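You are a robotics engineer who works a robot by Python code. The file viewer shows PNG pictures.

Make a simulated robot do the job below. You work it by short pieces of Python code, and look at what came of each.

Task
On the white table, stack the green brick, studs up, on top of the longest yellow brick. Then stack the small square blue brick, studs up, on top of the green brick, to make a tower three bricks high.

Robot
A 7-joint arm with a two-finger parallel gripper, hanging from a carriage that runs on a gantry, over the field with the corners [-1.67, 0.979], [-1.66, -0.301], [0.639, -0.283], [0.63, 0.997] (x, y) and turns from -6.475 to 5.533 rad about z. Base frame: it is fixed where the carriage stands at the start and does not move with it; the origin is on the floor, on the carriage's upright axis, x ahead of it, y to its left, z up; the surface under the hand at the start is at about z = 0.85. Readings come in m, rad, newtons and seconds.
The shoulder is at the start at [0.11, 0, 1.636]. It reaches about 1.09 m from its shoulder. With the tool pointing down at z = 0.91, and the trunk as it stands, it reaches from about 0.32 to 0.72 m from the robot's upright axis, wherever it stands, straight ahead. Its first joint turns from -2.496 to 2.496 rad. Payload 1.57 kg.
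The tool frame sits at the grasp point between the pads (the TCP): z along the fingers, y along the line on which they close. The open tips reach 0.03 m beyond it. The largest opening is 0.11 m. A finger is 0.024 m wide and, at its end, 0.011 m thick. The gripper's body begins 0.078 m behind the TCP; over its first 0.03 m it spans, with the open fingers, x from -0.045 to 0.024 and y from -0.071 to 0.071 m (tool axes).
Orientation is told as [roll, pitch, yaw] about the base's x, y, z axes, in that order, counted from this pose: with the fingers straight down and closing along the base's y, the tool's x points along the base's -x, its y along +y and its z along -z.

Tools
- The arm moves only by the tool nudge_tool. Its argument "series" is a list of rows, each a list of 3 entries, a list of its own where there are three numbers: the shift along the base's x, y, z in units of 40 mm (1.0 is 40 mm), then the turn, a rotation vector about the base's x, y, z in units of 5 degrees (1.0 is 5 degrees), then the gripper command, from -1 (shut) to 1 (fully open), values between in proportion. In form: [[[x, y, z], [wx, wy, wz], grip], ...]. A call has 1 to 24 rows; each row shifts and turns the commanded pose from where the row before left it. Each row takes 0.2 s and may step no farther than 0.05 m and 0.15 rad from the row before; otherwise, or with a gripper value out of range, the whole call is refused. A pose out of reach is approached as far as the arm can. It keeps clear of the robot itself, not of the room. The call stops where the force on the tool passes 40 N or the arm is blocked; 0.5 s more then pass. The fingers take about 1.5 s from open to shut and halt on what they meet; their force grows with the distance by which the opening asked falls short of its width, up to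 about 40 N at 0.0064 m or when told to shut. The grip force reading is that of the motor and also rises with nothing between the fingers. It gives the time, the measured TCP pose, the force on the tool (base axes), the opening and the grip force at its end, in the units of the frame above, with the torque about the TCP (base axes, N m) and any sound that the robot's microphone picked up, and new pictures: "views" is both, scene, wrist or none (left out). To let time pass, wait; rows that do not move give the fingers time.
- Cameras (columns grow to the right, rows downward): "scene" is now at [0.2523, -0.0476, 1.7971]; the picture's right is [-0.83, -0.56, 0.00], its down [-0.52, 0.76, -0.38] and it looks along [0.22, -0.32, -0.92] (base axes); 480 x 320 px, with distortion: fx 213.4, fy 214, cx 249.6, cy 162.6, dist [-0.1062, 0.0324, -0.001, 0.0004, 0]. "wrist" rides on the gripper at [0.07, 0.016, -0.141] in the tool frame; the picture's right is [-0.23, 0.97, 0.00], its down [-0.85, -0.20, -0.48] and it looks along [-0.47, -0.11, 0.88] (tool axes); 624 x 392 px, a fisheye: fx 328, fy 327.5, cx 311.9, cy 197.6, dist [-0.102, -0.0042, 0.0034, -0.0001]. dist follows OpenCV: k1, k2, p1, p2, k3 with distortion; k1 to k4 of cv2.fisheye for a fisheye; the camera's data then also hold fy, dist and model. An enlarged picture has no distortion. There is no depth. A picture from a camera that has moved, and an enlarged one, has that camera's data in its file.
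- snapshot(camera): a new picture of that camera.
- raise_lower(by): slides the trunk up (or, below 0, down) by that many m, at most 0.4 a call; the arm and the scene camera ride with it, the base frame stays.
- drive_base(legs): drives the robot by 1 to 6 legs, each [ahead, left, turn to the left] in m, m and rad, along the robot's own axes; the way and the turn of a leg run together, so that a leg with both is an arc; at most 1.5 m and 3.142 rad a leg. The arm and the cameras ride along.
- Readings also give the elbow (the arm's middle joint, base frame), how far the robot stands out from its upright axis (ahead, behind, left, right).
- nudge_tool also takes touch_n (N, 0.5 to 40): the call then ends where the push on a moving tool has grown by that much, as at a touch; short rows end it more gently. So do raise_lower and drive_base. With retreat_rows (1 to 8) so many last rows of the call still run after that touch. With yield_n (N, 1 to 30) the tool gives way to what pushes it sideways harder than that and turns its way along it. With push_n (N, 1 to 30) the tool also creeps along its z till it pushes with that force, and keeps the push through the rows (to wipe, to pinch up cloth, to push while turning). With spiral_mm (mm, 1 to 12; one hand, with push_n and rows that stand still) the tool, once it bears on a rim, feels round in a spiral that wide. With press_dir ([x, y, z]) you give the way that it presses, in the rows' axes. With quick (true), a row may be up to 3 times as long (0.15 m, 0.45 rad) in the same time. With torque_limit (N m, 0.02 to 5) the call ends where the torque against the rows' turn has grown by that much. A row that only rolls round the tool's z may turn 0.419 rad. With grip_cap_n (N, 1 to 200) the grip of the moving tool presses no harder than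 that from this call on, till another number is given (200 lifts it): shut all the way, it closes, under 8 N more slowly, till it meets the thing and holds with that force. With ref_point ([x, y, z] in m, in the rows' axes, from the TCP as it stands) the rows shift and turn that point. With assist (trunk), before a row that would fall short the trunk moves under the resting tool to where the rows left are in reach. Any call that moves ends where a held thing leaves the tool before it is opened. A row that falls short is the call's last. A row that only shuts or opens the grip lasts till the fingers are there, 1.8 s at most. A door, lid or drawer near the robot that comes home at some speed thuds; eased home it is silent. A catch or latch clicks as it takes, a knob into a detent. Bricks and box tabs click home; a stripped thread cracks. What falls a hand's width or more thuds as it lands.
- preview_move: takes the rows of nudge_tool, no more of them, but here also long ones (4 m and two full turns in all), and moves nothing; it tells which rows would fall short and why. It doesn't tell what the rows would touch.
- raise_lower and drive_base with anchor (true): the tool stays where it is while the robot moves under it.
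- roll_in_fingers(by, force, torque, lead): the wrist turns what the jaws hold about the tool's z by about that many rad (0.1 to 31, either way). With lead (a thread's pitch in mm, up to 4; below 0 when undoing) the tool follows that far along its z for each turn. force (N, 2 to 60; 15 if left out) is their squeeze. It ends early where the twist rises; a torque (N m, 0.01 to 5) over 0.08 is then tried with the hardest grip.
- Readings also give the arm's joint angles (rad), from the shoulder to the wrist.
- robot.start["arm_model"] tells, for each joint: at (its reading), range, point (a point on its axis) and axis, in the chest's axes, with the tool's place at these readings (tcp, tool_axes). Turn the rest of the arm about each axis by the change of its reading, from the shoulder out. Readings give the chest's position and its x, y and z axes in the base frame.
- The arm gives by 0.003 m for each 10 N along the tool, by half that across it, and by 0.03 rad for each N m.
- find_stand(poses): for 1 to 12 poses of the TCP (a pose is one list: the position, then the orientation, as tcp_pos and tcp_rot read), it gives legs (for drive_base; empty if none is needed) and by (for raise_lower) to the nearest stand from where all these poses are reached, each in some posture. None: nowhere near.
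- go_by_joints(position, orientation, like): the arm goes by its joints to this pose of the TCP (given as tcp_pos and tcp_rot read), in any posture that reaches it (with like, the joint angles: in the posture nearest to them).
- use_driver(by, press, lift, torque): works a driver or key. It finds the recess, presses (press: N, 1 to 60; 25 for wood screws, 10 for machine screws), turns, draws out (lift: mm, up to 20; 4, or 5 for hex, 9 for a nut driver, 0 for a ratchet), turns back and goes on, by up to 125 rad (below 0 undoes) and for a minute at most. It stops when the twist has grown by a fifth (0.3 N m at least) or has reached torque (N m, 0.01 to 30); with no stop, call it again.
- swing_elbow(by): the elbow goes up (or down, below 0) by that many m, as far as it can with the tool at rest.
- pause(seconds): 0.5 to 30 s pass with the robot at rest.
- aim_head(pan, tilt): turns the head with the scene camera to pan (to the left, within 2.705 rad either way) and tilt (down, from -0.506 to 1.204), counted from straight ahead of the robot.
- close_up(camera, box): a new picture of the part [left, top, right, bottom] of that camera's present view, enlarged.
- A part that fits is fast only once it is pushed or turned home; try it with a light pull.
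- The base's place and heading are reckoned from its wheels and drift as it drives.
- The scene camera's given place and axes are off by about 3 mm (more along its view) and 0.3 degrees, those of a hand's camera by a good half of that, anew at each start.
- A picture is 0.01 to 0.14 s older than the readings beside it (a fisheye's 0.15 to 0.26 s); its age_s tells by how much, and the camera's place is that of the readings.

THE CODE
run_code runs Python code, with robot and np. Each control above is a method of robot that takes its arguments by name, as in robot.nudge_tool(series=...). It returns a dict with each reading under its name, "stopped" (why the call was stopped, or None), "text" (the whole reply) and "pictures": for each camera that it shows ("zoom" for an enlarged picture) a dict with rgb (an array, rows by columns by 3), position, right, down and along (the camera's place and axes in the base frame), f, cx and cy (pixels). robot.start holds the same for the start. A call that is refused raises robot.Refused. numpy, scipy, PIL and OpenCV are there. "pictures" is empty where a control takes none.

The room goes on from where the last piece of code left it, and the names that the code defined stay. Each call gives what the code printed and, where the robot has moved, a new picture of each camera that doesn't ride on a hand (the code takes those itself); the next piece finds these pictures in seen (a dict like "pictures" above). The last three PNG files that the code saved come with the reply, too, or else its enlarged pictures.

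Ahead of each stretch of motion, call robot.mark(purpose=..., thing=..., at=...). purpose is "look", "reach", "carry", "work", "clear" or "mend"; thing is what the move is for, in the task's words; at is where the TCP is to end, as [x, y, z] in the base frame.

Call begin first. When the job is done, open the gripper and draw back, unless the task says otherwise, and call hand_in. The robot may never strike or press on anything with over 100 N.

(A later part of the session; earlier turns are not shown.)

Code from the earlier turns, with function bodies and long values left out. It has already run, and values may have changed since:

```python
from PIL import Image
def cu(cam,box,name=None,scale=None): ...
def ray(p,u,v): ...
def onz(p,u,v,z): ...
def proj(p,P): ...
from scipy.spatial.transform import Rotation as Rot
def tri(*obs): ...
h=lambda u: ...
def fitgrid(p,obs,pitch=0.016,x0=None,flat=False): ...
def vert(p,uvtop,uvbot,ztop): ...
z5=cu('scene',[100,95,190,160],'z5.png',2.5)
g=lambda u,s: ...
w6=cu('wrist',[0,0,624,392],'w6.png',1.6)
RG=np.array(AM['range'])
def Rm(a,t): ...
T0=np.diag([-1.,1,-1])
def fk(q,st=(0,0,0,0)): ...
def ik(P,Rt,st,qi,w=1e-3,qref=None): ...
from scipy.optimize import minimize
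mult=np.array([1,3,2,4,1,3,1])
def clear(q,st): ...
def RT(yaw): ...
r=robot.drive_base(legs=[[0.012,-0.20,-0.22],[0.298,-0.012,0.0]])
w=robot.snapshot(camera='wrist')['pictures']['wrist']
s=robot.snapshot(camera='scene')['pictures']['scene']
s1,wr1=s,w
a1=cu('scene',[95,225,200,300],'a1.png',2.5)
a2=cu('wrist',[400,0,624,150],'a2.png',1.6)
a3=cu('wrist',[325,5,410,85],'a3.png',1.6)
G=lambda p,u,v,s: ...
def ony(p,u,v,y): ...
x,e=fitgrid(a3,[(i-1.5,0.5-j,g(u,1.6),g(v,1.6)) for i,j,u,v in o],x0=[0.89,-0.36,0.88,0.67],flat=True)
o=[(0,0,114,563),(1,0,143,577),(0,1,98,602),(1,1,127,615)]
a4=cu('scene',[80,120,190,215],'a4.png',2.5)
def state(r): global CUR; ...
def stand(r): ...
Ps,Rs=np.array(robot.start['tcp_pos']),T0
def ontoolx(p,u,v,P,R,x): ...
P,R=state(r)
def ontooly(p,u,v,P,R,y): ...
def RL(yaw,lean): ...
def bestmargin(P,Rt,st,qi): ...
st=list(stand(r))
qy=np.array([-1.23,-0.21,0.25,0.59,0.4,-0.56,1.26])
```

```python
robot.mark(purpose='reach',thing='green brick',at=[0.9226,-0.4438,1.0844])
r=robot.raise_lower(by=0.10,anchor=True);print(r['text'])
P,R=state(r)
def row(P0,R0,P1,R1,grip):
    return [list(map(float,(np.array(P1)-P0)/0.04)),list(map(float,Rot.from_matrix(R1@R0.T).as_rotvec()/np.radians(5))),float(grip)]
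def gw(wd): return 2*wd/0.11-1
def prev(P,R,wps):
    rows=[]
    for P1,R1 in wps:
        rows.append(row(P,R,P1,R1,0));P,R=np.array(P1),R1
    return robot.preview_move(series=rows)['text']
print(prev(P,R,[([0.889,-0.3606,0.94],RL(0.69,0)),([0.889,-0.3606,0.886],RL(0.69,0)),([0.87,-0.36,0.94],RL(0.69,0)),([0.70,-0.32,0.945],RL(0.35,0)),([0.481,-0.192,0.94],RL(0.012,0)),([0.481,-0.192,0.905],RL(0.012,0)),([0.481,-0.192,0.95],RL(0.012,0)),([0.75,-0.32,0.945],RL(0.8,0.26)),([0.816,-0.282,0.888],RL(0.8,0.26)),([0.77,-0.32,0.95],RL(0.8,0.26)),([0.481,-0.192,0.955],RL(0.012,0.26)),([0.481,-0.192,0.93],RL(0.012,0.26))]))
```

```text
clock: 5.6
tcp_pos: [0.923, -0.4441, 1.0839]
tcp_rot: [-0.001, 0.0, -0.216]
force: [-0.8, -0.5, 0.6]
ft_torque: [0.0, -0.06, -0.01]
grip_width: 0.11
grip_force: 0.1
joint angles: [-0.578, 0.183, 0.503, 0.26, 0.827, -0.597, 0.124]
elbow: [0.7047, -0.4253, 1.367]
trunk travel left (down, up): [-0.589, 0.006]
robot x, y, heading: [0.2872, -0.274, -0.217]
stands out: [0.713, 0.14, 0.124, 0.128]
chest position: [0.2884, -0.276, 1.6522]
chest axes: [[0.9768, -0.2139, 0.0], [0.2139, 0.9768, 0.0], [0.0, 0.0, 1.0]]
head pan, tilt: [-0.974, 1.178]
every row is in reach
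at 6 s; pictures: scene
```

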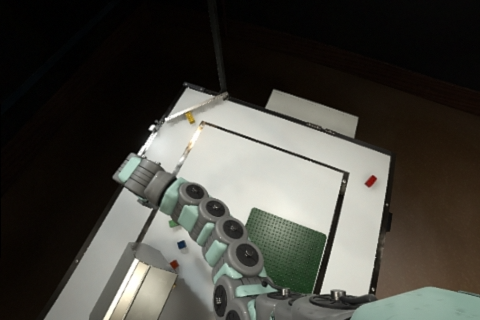

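```python
from scipy.interpolate import PchipInterpolator
def path(P,R,wps,g0,g1=None,v=0.03,wv=0.11,nmin=2,gspan=(0,1)):
    g1=g0 if g1 is None else g1
    Ps_=np.array([P]+[w[0] for w in wps],float)
    V=np.array([np.zeros(3)]+[Rot.from_matrix(w[1]@R.T).as_rotvec() for w in wps])
    d=np.maximum(np.linalg.norm(np.diff(Ps_,axis=0),axis=1)/v,np.linalg.norm(np.diff(V,axis=0),axis=1)/wv)+1e-6
    s=np.r_[0,np.cumsum(d)];f=PchipInterpolator(s,np.c_[Ps_,V])
    n=min(24,max(nmin,int(np.ceil(s[-1]+1.6))))
    wgt=np.minimum(1,np.minimum(np.arange(1,n+1),np.arange(n,0,-1))/2.5)
    ts=np.cumsum(wgt)/wgt.sum();rows=[];Pp,Rp=P,R
    for t in ts:
        x=f(t*s[-1]);P1=x[:3];R1=Rot.from_rotvec(x[3:]).as_matrix()@R
        k=np.clip((t-gspan[0])/(gspan[1]-gspan[0]),0,1)
        rows.append(row(Pp,Rp,P1,R1,g0+(g1-g0)*k));Pp,Rp=P1,R1
    return rows
T=[0.889,-0.3606,0.935]
robot.mark(purpose='reach',thing='green brick',at=[0.889,-0.3606,0.889])
r=robot.nudge_tool(series=path(P,R,[([0.895,-0.375,0.985],RL(0.55,0)),(T,RL(0.6916,0))],1,gw(0.058),gspan=(0,0.7)))
print(r['text']);P,R=state(r)
def snap(cam,name,k):
    p=robot.snapshot(camera=cam)['pictures'][cam];im=Image.fromarray(p['rgb']);im.resize((im.width*k,im.height*k),Image.LANCZOS).save(name);return p
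def cuat(cam,X,half,name,scale):
    p=robot.snapshot(camera=cam)['pictures'][cam];u,v=proj(p,X)[0];H,W=p['rgb'].shape[:2]
    hx=half*(1.5 if cam=='scene' else 1)
    return cu(cam,[float(max(0,u-hx)),float(max(0,v-half)),float(min(W,u+hx)),float(min(H,v+half))],name,scale)
wr2=snap('wrist','wrist2.png',2)
b1=cuat('wrist',[0.889,-0.3606,0.875],75,'b1.png',1.6);Pb1,Rb1=P,R
b2=cuat('scene',[0.87,-0.33,1.02],40,'b2.png',2.5)
```

```text
clock: 8.2
tcp_pos: [0.8894, -0.3605, 0.935]
tcp_rot: [0.0, 0.0, 0.688]
force: [-0.1, -0.4, -0.4]
ft_torque: [-0.01, -0.01, 0.06]
grip_width: 0.0575
grip_force: 0.1
joint angles: [-0.682, 0.143, 0.365, 0.211, 0.656, -0.478, -0.684]
elbow: [0.683, -0.3623, 1.2819]
joints allow a turn about the tool's z of: [4.189, -2.269]
trunk travel left (down, up): [-0.589, 0.006]
robot x, y, heading: [0.2872, -0.274, -0.217]
stands out: [0.663, 0.14, 0.122, 0.124]
chest position: [0.2883, -0.276, 1.6522]
chest axes: [[0.9768, -0.214, -0.0001], [0.214, 0.9768, 0.0], [0.0001, 0.0, 1.0]]
head pan, tilt: [-0.974, 1.178]
b1.png (624, 624, 3) {'position': array([ 0.8245, -0.3923,  1.0759]), 'right': array([-0.4424,  0.8968, -0.0005]), 'down': array([0.7879, 0.389 , 0.4775]), 'along': array([ 0.4284,  0.211 , -0.8787]), 'f': np.float64(1241.1), 'cx': np.float64(311.8), 'cy': np.float64(525.1), 'age_s': np.float64(0.251)}
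b2.png (320, 480, 3) {'position': array([ 0.5259, -0.3764,  1.8988]), 'right': array([-0.9281, -0.3724,  0.    ]), 'down': array([-0.344 ,  0.8574, -0.3829]), 'along': array([ 0.1426, -0.3553, -0.9238]), 'f': np.float64(785.0), 'cx': np.float64(563.3), 'cy': np.float64(-87.0), 'age_s': np.float64(0.094)}
at 8 s; pictures: scene, wrist2.png, b1.png, b2.png
```

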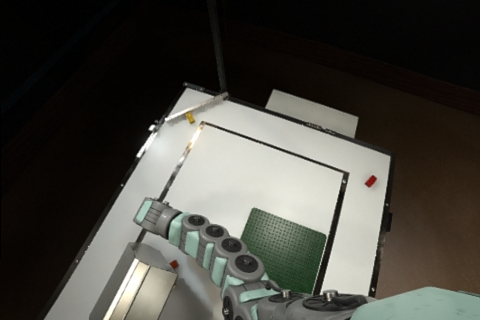

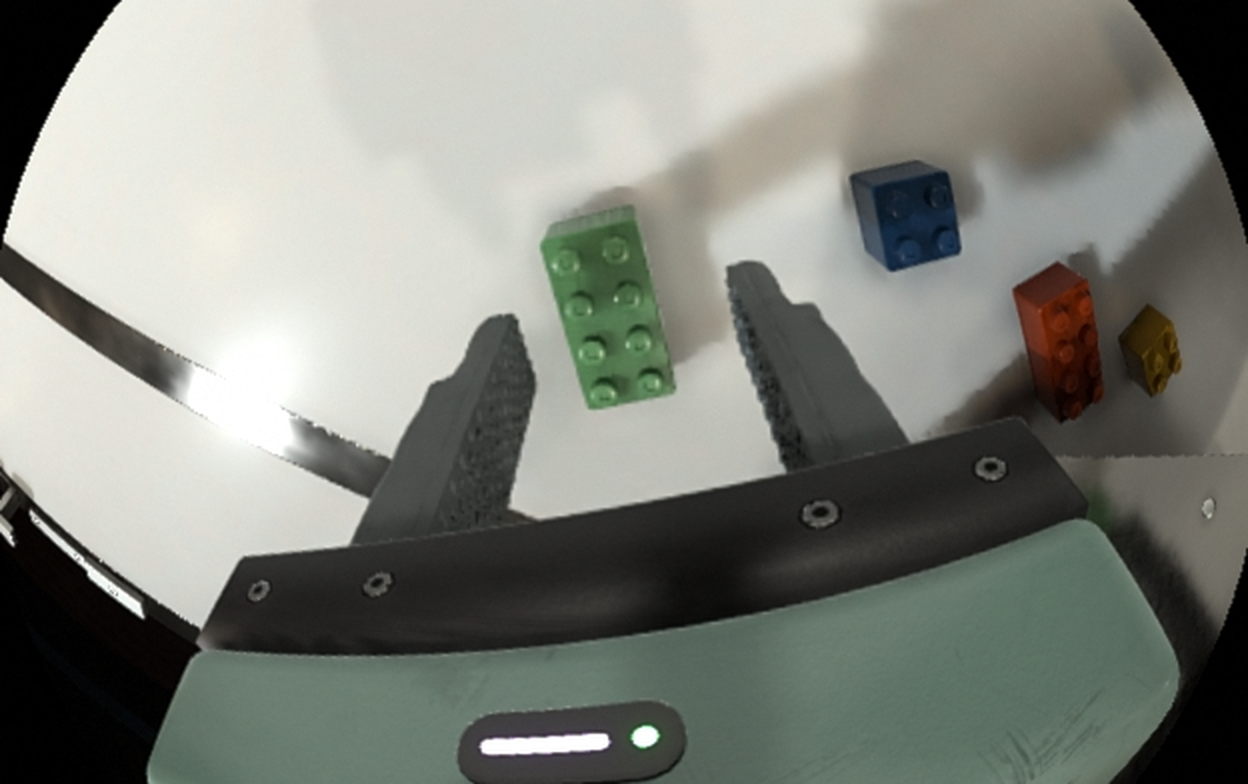

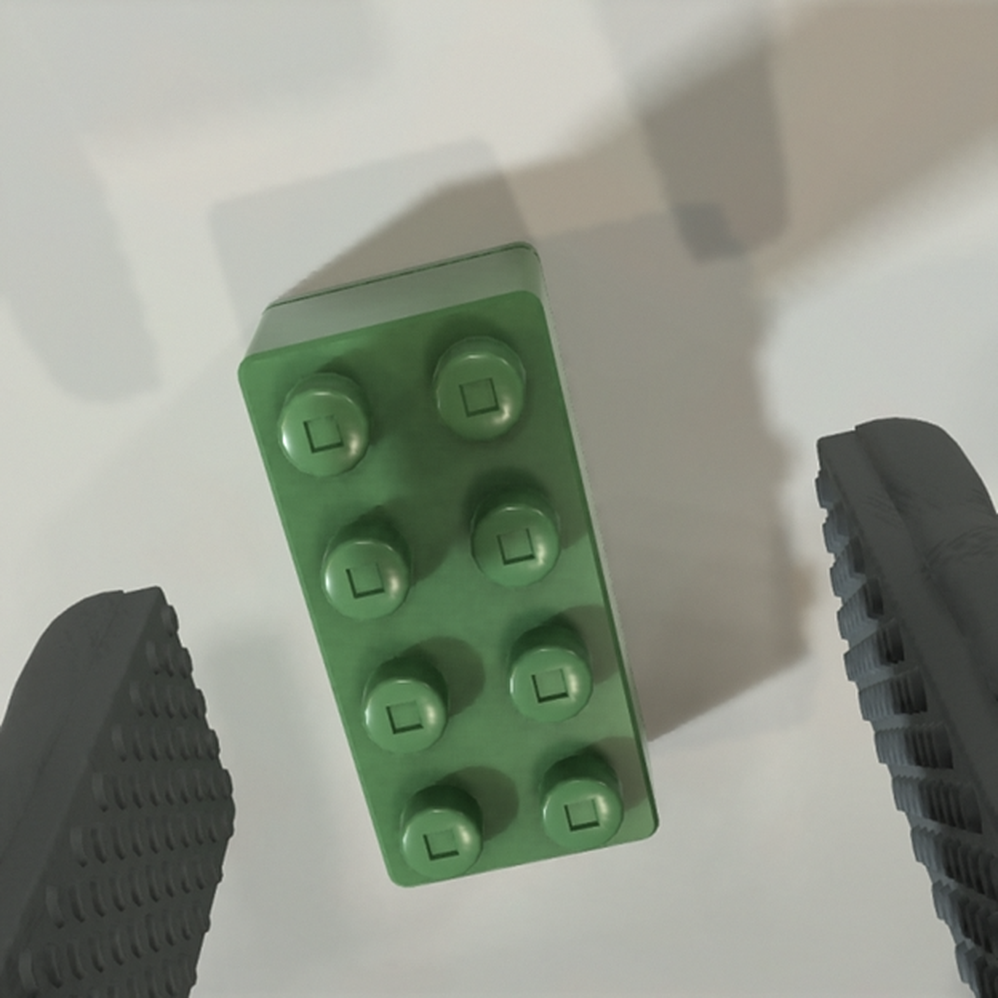

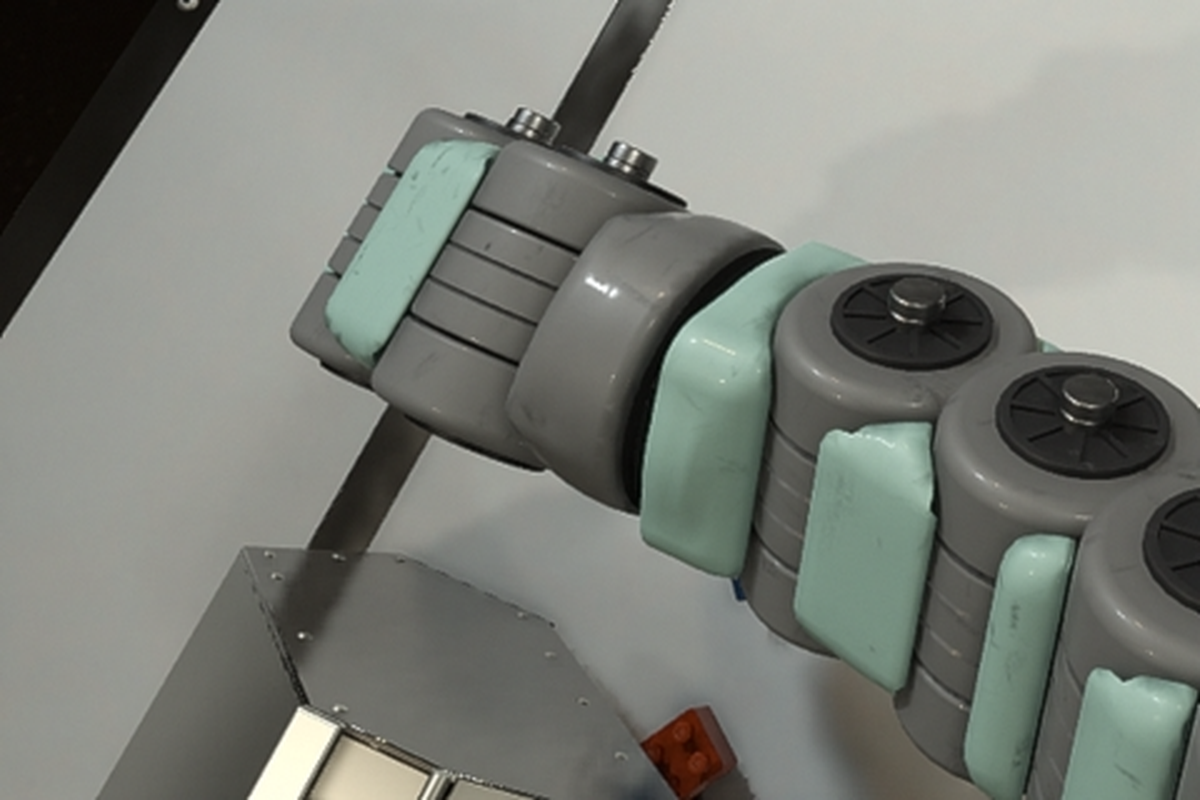

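```python
o=[(0,0,323,433),(1,0,365,579),(2,0,405,716),(3,0,442,843),(0,1,478,397),(1,1,516,546),(2,1,550,685),(3,1,583,814)]
ob=[(i-1.5,j-0.5,g(u,1.6),g(v,1.6)) for i,j,u,v in o]
xg,e=fitgrid(b1,ob,x0=[0.89,-0.36,0.88,0.67],flat=True);print('green',xg,e,fitgrid(b1,ob,x0=[0.89,-0.36,0.88,0.67]))
print(vert(b1,(g(238,1.6),g(361,1.6)),(g(267,1.6),g(303,1.6)),xg[2]-0.0045))
def ontoolz(p,u,v,P,R,z):
    o,d=ray(p,u,v);o=R.T@(o-P);d=R.T@d;return o+d*(z-o[2])/d[2]
for uv in [(160,587),(818,438),(235,810)]: print(ontoolz(*G(b1,*uv,1.6),P,R,0.03))
for uv in [(236,361),(541,286),(660,837),(391,889)]: print(Rm('z',xg[3]).T@(onz(*G(b1,*uv,1.6),xg[2]-0.0045)-xg[:3]))
b3=cuat('wrist',[0.8157,-0.282,0.875],45,'b3.png',1.6)
```

```text
green [ 0.8986 -0.3606  0.8822  0.6944] 0.273349482973169 (array([ 0.8985, -0.3606,  0.8823,  0.6953,  0.0183,  0.0011]), np.float64(0.15964041094206077))
(array([ 0.8836, -0.3925,  0.8777]), array([ 0.8836, -0.3921,  0.8527]))
[ 0.0127 -0.0288  0.03  ]
[0.0129 0.032  0.03  ]
[-0.011  -0.0288  0.03  ]
[-0.0319 -0.0151 -0.0045]
[-0.032   0.0163 -0.0045]
[ 0.0313  0.0156 -0.0045]
[ 0.0308 -0.0159 -0.0045]
b3.png (624, 624, 3) {'position': array([ 0.8245, -0.3923,  1.0759]), 'right': array([-0.4424,  0.8968, -0.0005]), 'down': array([0.7879, 0.389 , 0.4775]), 'along': array([ 0.4284,  0.211 , -0.8787]), 'f': np.float64(1367.3), 'cx': np.float64(-462.1), 'cy': np.float64(773.5), 'age_s': np.float64(0.251)}
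at 8 s; pictures: b3.png
```

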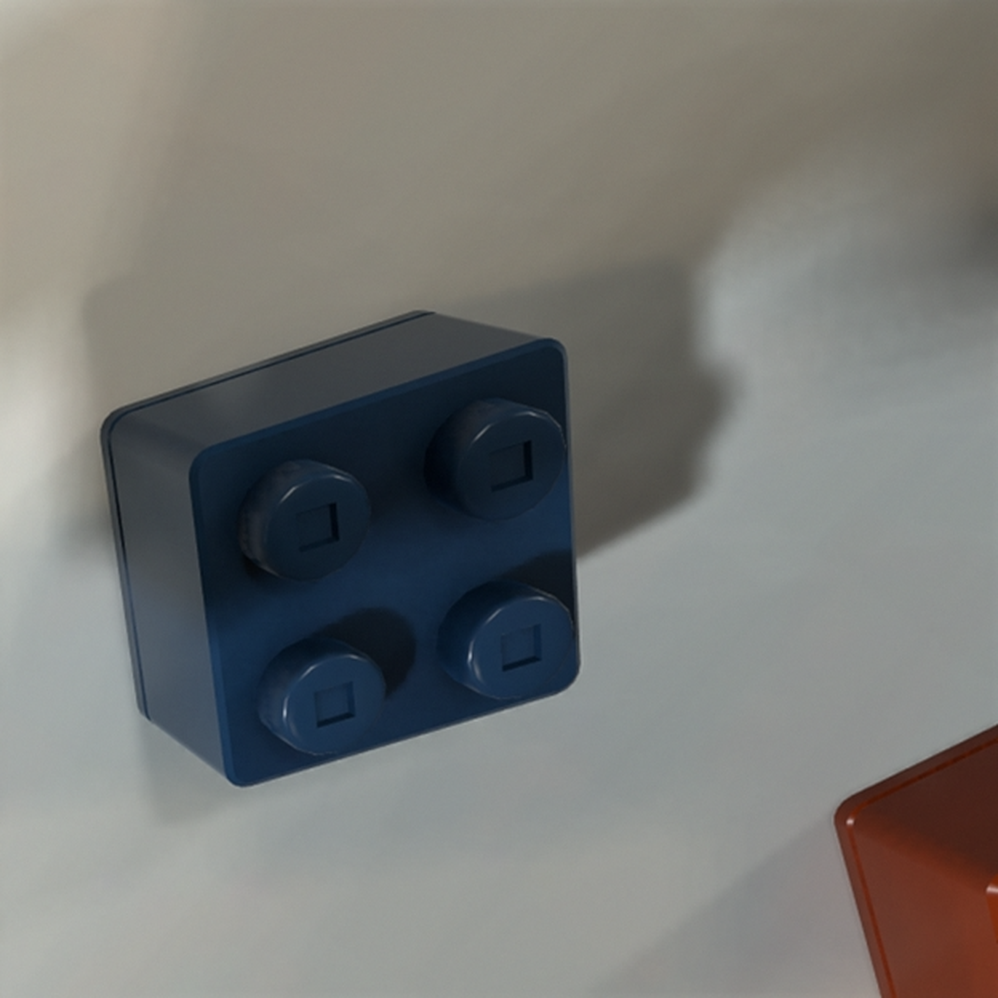

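```python
o=[(0,0,318,527),(1,0,335,704),(0,1,511,466),(1,1,521,647)]
ob=[(i-0.5,j-0.5,g(u,1.6),g(v,1.6)) for i,j,u,v in o]
xb,e=fitgrid(b3,ob,x0=[0.82,-0.28,0.88,0.8],flat=True);print('blue',xb,e)
print(np.mean([onz(*G(b3,u,v,1.6),0.8822) for i,j,u,v in o],0))
b4=cuat('wrist',[0.81,-0.16,0.875],48,'b4.png',1.6)
b5=cuat('scene',[0.86,-0.21,0.9],28,'b5.png',2.5)
b1b=cuat('wrist',[0.889,-0.3606,0.875],75,'b1b.png',1.6)
```

```text
blue [ 0.8168 -0.2839  0.8821  0.7771] 0.10123950505065579
[ 0.8169 -0.284   0.8822]
b4.png (624, 624, 3) {'position': array([ 0.8245, -0.3923,  1.0759]), 'right': array([-0.4424,  0.8968, -0.0005]), 'down': array([0.7879, 0.389 , 0.4775]), 'along': array([ 0.4284,  0.211 , -0.8787]), 'f': np.float64(759.4), 'cx': np.float64(-523.2), 'cy': np.float64(389.5), 'age_s': np.float64(0.251)}
b5.png (320, 480, 3) {'position': array([ 0.5259, -0.3764,  1.8988]), 'right': array([-0.9281, -0.3724,  0.    ]), 'down': array([-0.344 ,  0.8574, -0.3829]), 'along': array([ 0.1426, -0.3553, -0.9238]), 'f': np.float64(1079.1), 'cx': np.float64(688.1), 'cy': np.float64(-331.6), 'age_s': np.float64(0.094)}
b1b.png (624, 624, 3) {'position': array([ 0.8245, -0.3923,  1.0759]), 'right': array([-0.4424,  0.8968, -0.0005]), 'down': array([0.7879, 0.389 , 0.4775]), 'along': array([ 0.4284,  0.211 , -0.8787]), 'f': np.float64(1241.1), 'cx': np.float64(311.8), 'cy': np.float64(525.1), 'age_s': np.float64(0.251)}
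at 8 s; pictures: b4.png, b5.png, b1b.png
```

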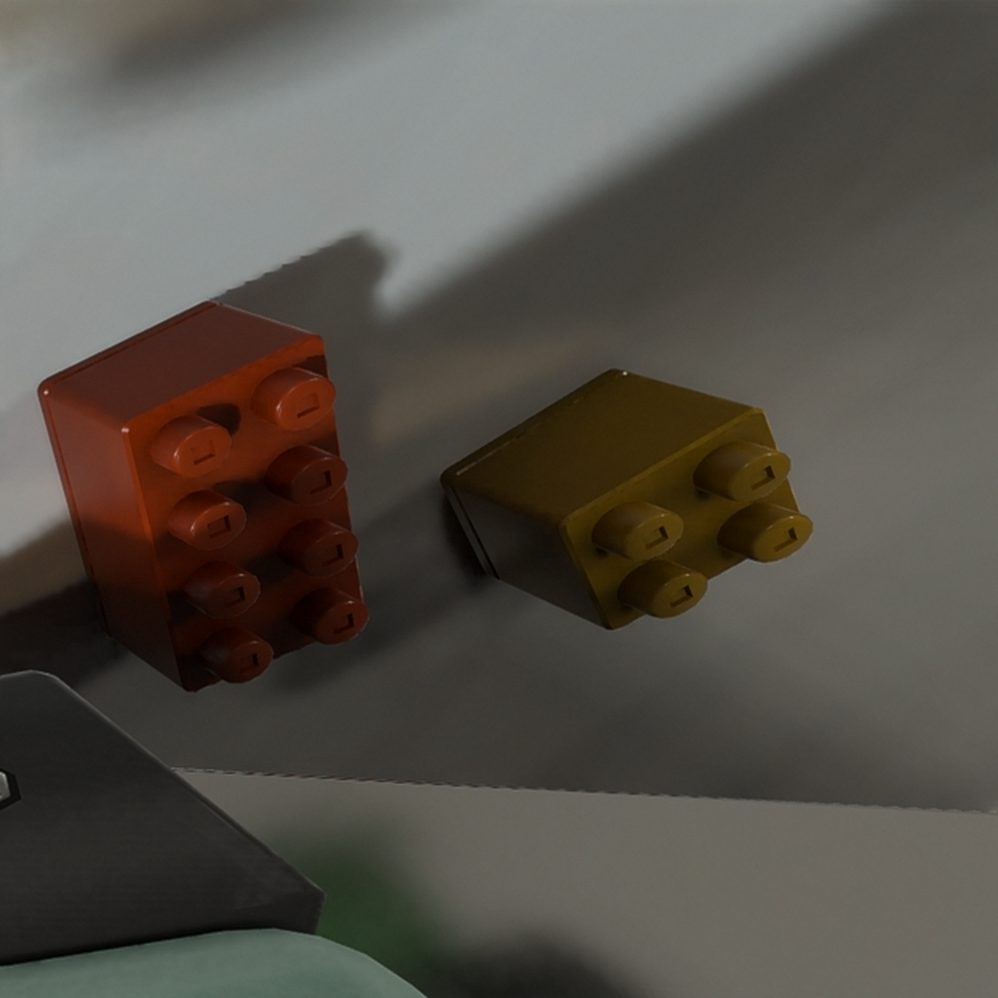

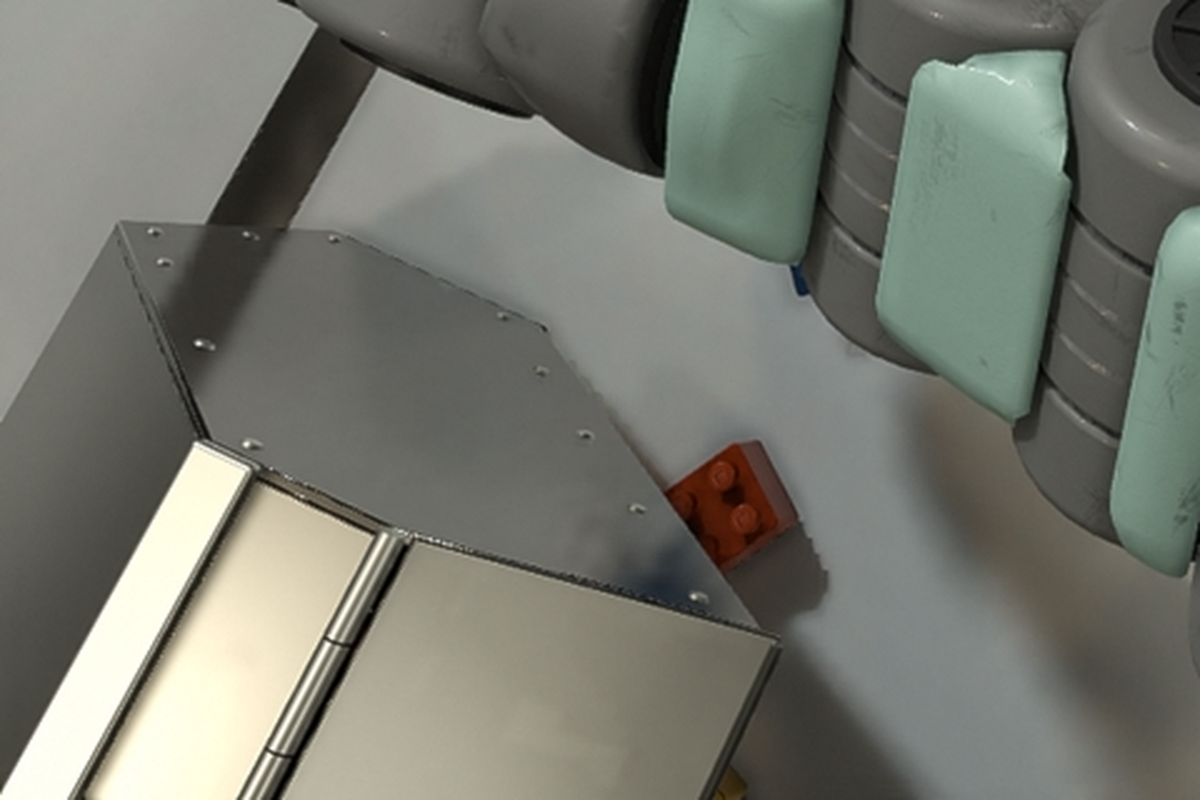

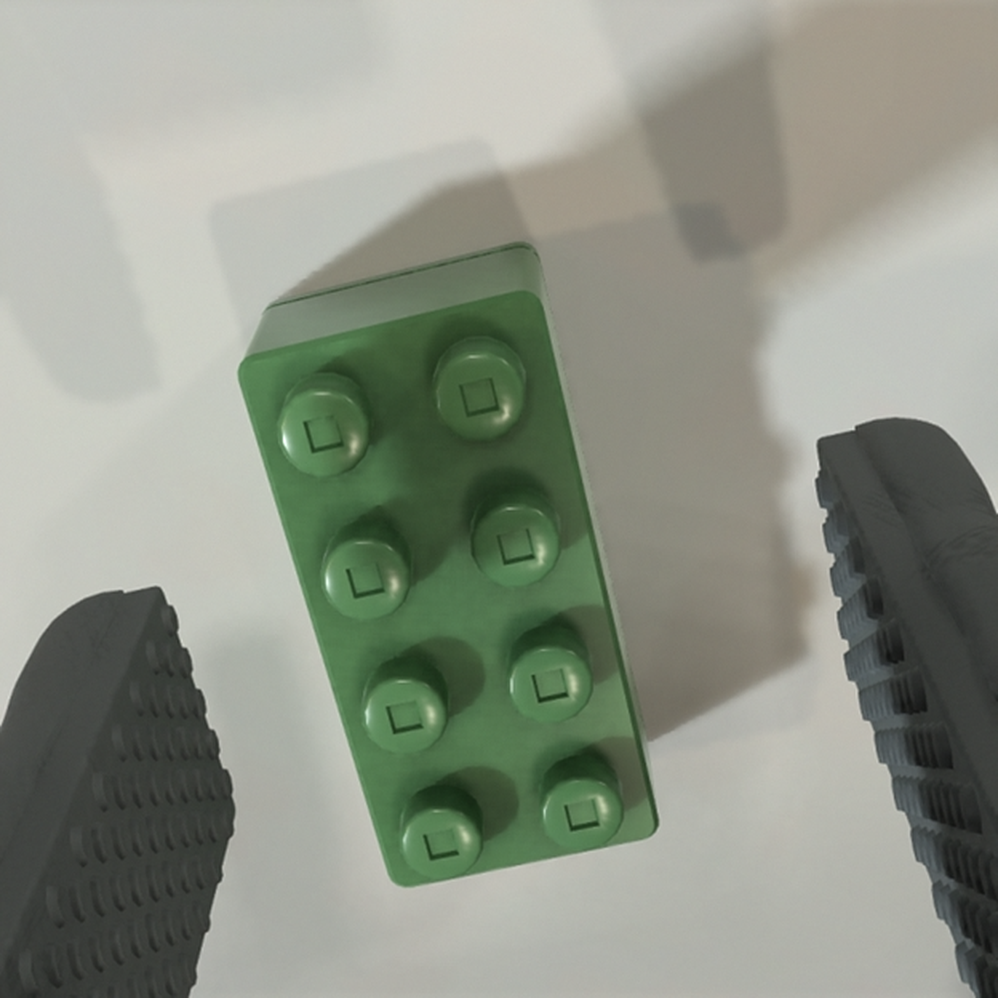

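```python
print('red',onz(*G(b4,200,450,1.6),0.8822),'was 0.7991,-0.1929; yellow',onz(*G(b4,653,533,1.6),0.8822),'was 0.7745,-0.1133')
print('raw green',np.mean([onz(*G(wr2,u,v,2),0.8822) for u,v in [(565,262),(615,250),(603,392),(651,382)]],0))
print('raw blue',np.mean([onz(*G(wr2,u,v,2),0.8822) for u,v in [(897,204),(937,195),(907,250),(946,240)]],0))
print('raw green before',np.mean([onz(*G(wr1,u,v,2),0.8822) for u,v in [(704,59),(692,83),(786,100),(773,124)]],0))
print('scene1 green',onz(*G(s1,505,657,3),0.878),'blue',onz(*G(s1,522,732,3),0.878))
print('rivet',tri(G(wr2,1208,508,2),G(b5,585,435,2.5)),tri(G(wr2,1208,508,2),G(a2,350,588,1.6)),tri(G(wr2,1208,508,2),G(a2,508,312,1.6)))
```

```text
red [ 0.8119 -0.204   0.8822] was 0.7991,-0.1929; yellow [ 0.7879 -0.1209  0.8822] was 0.7745,-0.1133
raw green [ 0.8977 -0.3617  0.8822]
raw blue [ 0.8168 -0.2864  0.8822]
raw green before [ 0.8889 -0.3611  0.8822]
scene1 green [ 0.8955 -0.3578  0.878 ] blue [ 0.8236 -0.2771  0.878 ]
rivet (array([ 0.8249, -0.2121,  1.0014]), [0.0037, 0.0037]) (array([ 0.8425, -0.2793,  1.0294]), [0.0199, 0.0199]) (array([ 0.821 , -0.2161,  1.0017]), [0.0006, 0.0006])
at 8 s; pictures: none, as the robot has not moved
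```

```python
T=np.array([0.9002,-0.3612,0.888])
robot.mark(purpose='reach',thing='green brick',at=T.tolist())
r=robot.nudge_tool(series=path(P,R,[(T+[-0.0015,0,0.026],RL(0.6945,0)),(T,RL(0.6945,0))],gw(0.058),v=0.014))
print(r['text']);P,R=state(r)
c1=cuat('wrist',[0.899,-0.3606,0.875],85,'c1.png',1.6)
```

```text
clock: 10.0
tcp_pos: [0.9, -0.3629, 0.8895]
tcp_rot: [-0.002, -0.001, 0.696]
force: [-0.4, 0.2, 0.7]
ft_torque: [0.01, 0.02, 0.01]
grip_width: 0.0575
grip_force: 0.1
joint angles: [-0.691, 0.243, 0.311, 0.047, 0.515, -0.361, -0.927]
elbow: [0.7274, -0.3187, 1.2902]
joints allow a turn about the tool's z of: [4.014, -2.094]
trunk travel left (down, up): [-0.589, 0.006]
robot x, y, heading: [0.2872, -0.274, -0.217]
stands out: [0.674, 0.14, 0.148, 0.124]
chest position: [0.289, -0.2751, 1.6509]
chest axes: [[0.9768, -0.2141, -0.0001], [0.2141, 0.9768, -0.0001], [0.0001, 0.0001, 1.0]]
head pan, tilt: [-0.974, 1.178]
c1.png (624, 624, 3) {'position': array([ 0.8367, -0.3945,  1.0286]), 'right': array([-0.4501,  0.893 , -0.0007]), 'down': array([0.7829, 0.395 , 0.4807]), 'along': array([ 0.4295,  0.2158, -0.8769]), 'f': np.float64(1108.9), 'cx': np.float64(294.1), 'cy': np.float64(399.3), 'age_s': np.float64(0.253)}
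at 10 s; pictures: scene, c1.png
```

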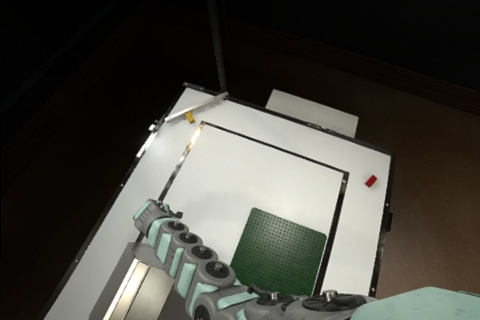

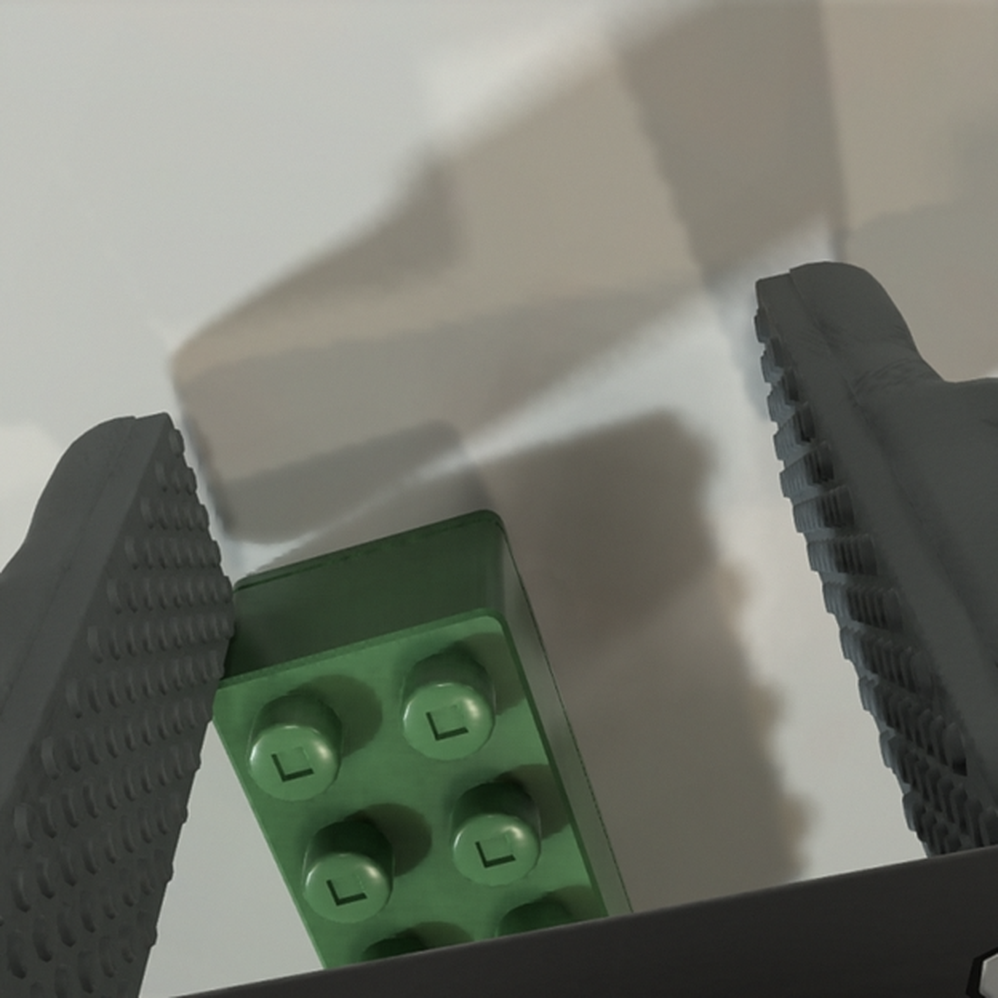

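```python
o=[(0,0,293,765),(1,0,348,890),(0,1,447,722),(1,1,495,850)]
ob=[(i-1.5,j-0.5,g(u,1.6),g(v,1.6)) for i,j,u,v in o]
print('green',fitgrid(c1,ob,x0=[0.93,-0.36,0.88,0.67],flat=True))
print('arm clearance (centre line)',clear(np.array(r['joint angles']),stand(r)))
wA=snap('wrist','wA.png',2)
r=robot.pause(seconds=1.0);print(r['text']);P,R=state(r)
wB=snap('wrist','wB.png',2)
c2=cuat('scene',[0.92,-0.33,0.95],40,'c2.png',2.5)
```

```text
green (array([ 0.9412, -0.3449,  0.8806,  0.7795]), np.float64(0.2883600180312398))
arm clearance (centre line) 0.13062115812754105
clock: 11.0
tcp_pos: [0.9001, -0.3624, 0.8896]
tcp_rot: [-0.002, 0.001, 0.696]
force: [0.8, 1.1, 0.3]
mean force: [-0.15, 0.1, 0.17]
ft_torque: [0.01, -0.02, 0.01]
grip_width: 0.0575
grip_force: 0.0
joint angles: [-0.691, 0.243, 0.311, 0.047, 0.513, -0.361, -0.925]
elbow: [0.7274, -0.3187, 1.2902]
trunk travel left (down, up): [-0.589, 0.006]
robot x, y, heading: [0.2872, -0.274, -0.217]
stands out: [0.674, 0.14, 0.148, 0.124]
chest position: [0.2891, -0.2751, 1.6509]
chest axes: [[0.9768, -0.214, 0.0], [0.214, 0.9768, 0.0], [0.0, 0.0, 1.0]]
head pan, tilt: [-0.974, 1.178]
c2.png (320, 480, 3) {'position': array([ 0.5259, -0.3764,  1.8973]), 'right': array([-0.9281, -0.3724,  0.    ]), 'down': array([-0.344 ,  0.8574, -0.3829]), 'along': array([ 0.1426, -0.3553, -0.9238]), 'f': np.float64(785.0), 'cx': np.float64(579.2), 'cy': np.float64(-76.3), 'age_s': np.float64(0.097)}
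at 11 s; pictures: scene, wA.png, wB.png, c2.png
```

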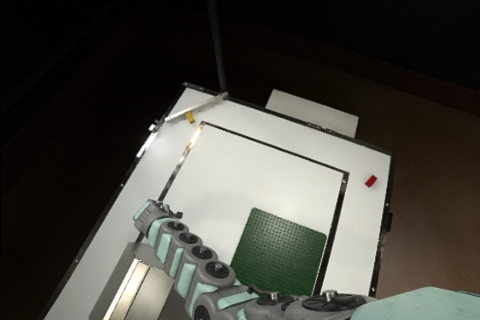

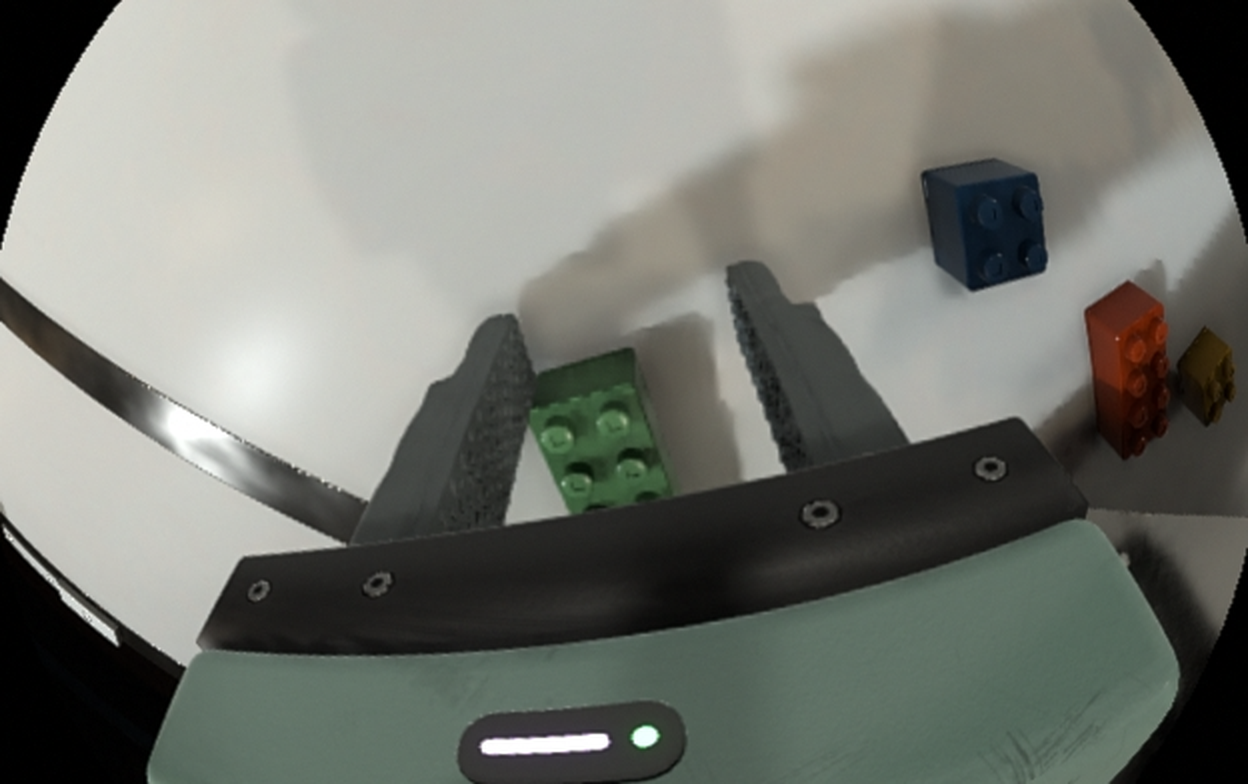

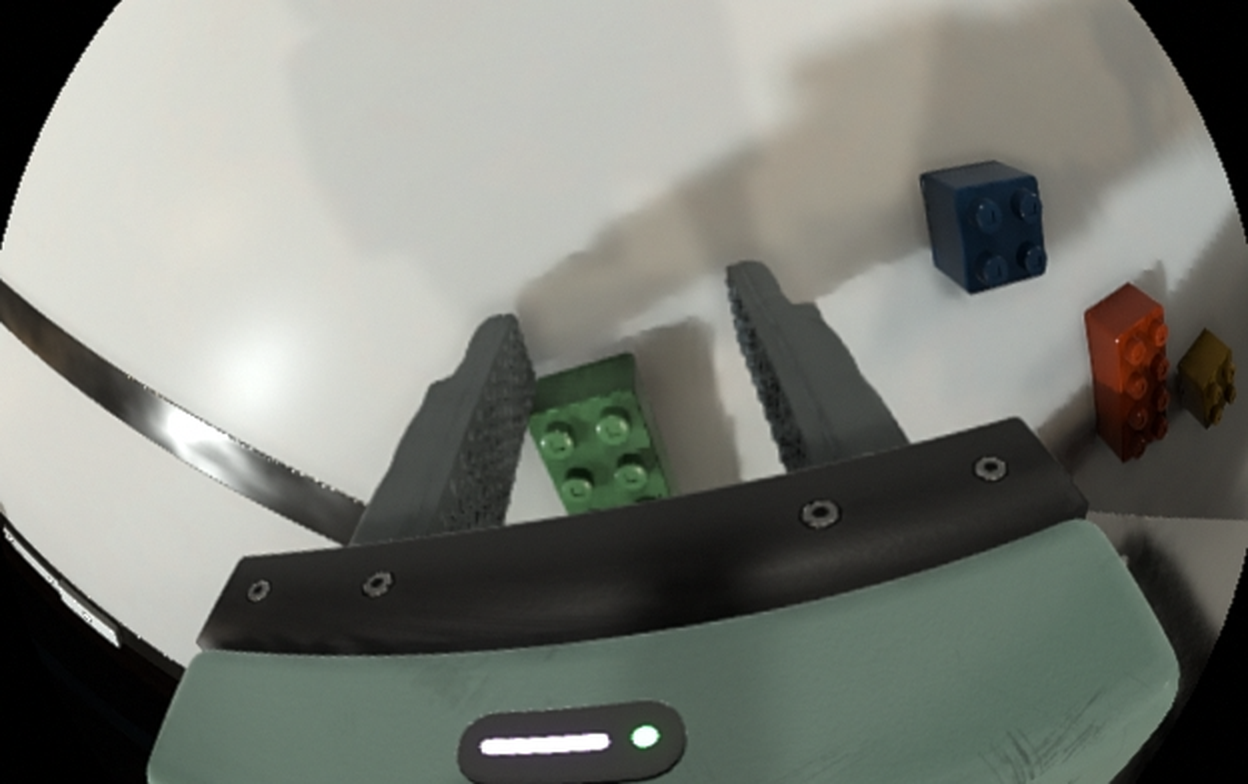

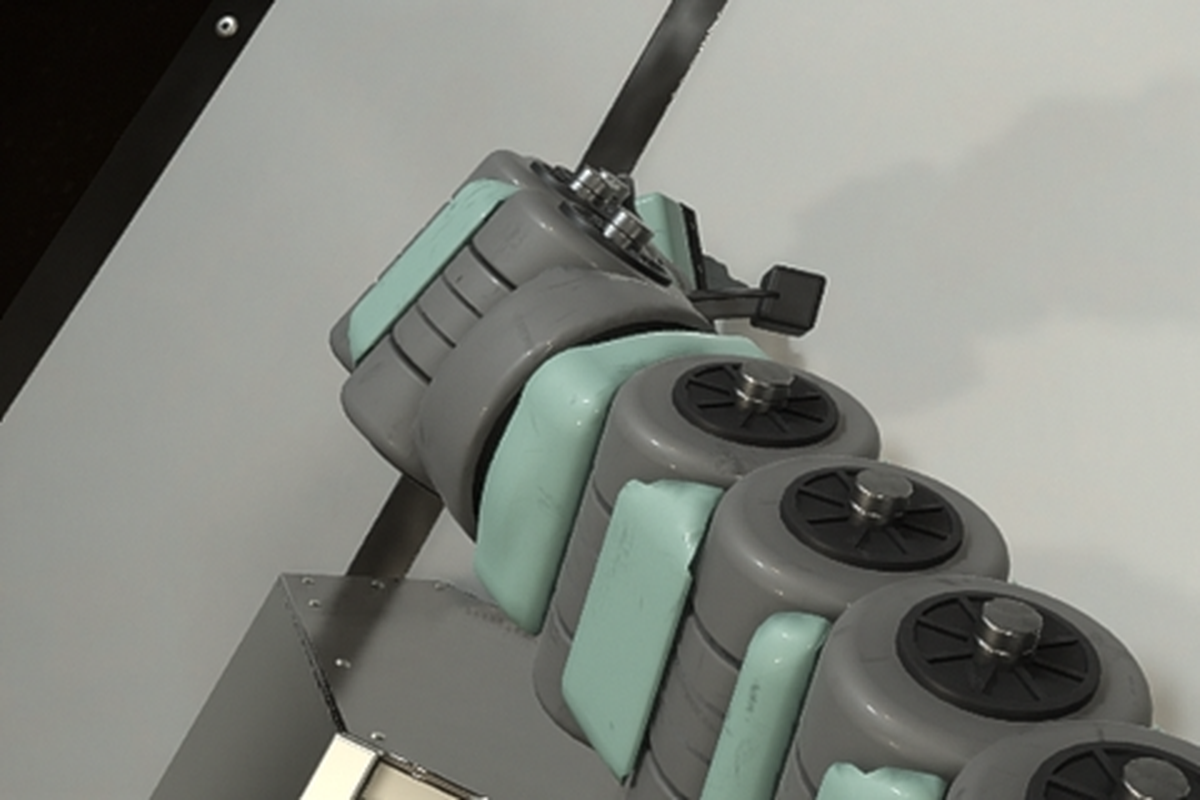

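```python
c3=cuat('wrist',[0.92,-0.355,0.875],65,'c3.png',1.6)
print(prev(P,R,[([0.911,-0.376,0.889],RL(0.78,0)),([0.943,-0.3455,0.887],RL(0.78,0))]))
st=list(stand(r));q=np.array(r['joint angles'])
for cz in (1.651,1.62,1.60,1.59):
    st[2]=cz;q1,e=ik(np.array([0.943,-0.3455,0.888]),RL(0.78,0),st,q);print(cz,q1,e,clear(q1,st))
```

```text
c3.png (624, 624, 3) {'position': array([ 0.8369, -0.3936,  1.0291]), 'right': array([-0.4505,  0.8928,  0.    ]), 'down': array([0.7831, 0.3951, 0.4804]), 'along': array([ 0.4288,  0.2165, -0.8771]), 'f': np.float64(1507.1), 'cx': np.float64(338.6), 'cy': np.float64(254.8), 'age_s': np.float64(0.254)}
would fall short: row 2 (row 2: the arm can't take that pose from this posture; short by 0.019 m and 0.0 rad; the last pose is in reach with the trunk moved by -0.05 m; with assist the robot looks for a place from which the rows are in reach)
1.651 [-0.1319  0.3143  0.001   0.0067  0.0014 -0.318  -0.8661] 0.008448811474481102 0.13029460413454136
1.62 [-0.4819  0.3015  0.1977  0.0347  0.2708 -0.3657 -0.9568] 1.7548032064748926e-05 0.12057710693982496
1.6 [-0.6628  0.2856  0.3018  0.0496  0.4134 -0.3938 -0.9782] 3.1115992333307215e-06 0.11470841724722852
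1.59 [-0.732   0.2789  0.3424  0.0543  0.4687 -0.4056 -0.9824] 9.387294458360045e-07 0.11163721543195237
at 11 s; pictures: scene, c3.png
```

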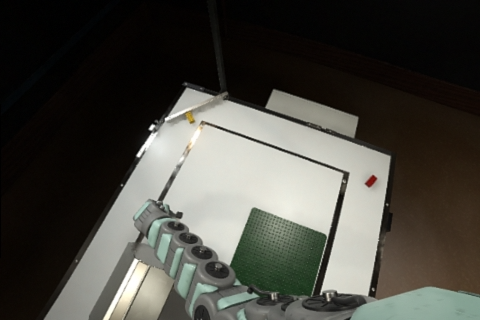

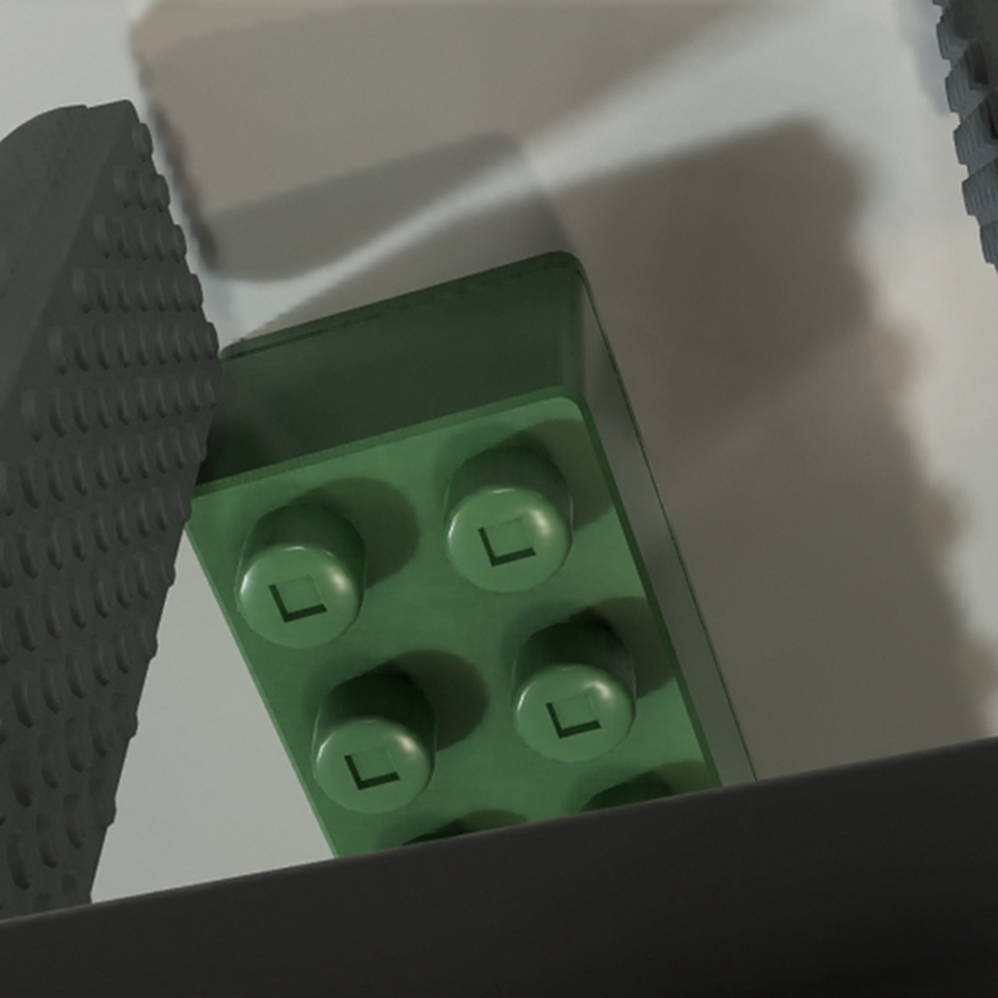

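```python
o=[(0,0,298,598),(1,0,372,767),(0,1,507,541),(1,1,573,714)]
ob=[(i-1.5,j-0.5,g(u,1.6),g(v,1.6)) for i,j,u,v in o]
xg,e=fitgrid(c3,ob,x0=[0.93,-0.36,0.88,0.67],flat=True);print('green',xg,e)
robot.mark(purpose='mend',thing='green brick',at=[0.943,-0.3455,0.888])
r=robot.nudge_tool(series=path(P,R,[([0.9105,-0.3775,0.899],RL(0.78,0))],gw(0.058),v=0.014));P,R=state(r);print(r['tcp_pos'],r['stopped'])
r=robot.raise_lower(by=-0.06,anchor=True);print(r['text']);P,R=state(r)
c4=cuat('wrist',[0.925,-0.36,0.875],65,'c4.png',1.6)
print(prev(P,R,[([0.943,-0.3455,0.887],RL(0.78,0))]))
```

```text
green [ 0.9425 -0.3435  0.8818  0.7767] 0.12289023139370066
[0.9111, -0.3767, 0.897] None
clock: 13.7
tcp_pos: [0.9114, -0.376, 0.8985]
tcp_rot: [0.001, -0.002, 0.784]
force: [0.1, 1.0, 0.6]
ft_torque: [0.0, -0.02, 0.03]
grip_width: 0.0575
grip_force: 0.0
joint angles: [-0.712, 0.171, 0.403, 0.185, 0.686, -0.485, -0.853]
elbow: [0.704, -0.3619, 1.2378]
trunk travel left (down, up): [-0.529, 0.066]
robot x, y, heading: [0.2872, -0.274, -0.217]
stands out: [0.689, 0.14, 0.132, 0.124]
chest position: [0.2882, -0.2752, 1.5871]
chest axes: [[0.9768, -0.214, 0.0], [0.214, 0.9768, 0.0], [0.0, 0.0, 1.0]]
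head pan, tilt: [-0.974, 1.178]
c4.png (624, 624, 3) {'position': array([ 0.8493, -0.4143,  1.0382]), 'right': array([-0.5272,  0.8498,  0.0022]), 'down': array([0.7462, 0.4617, 0.4796]), 'along': array([ 0.4065,  0.2544, -0.8775]), 'f': np.float64(1507.1), 'cx': np.float64(260.9), 'cy': np.float64(283.6), 'age_s': np.float64(0.241)}
every row is in reach
at 14 s; pictures: scene, c4.png
```

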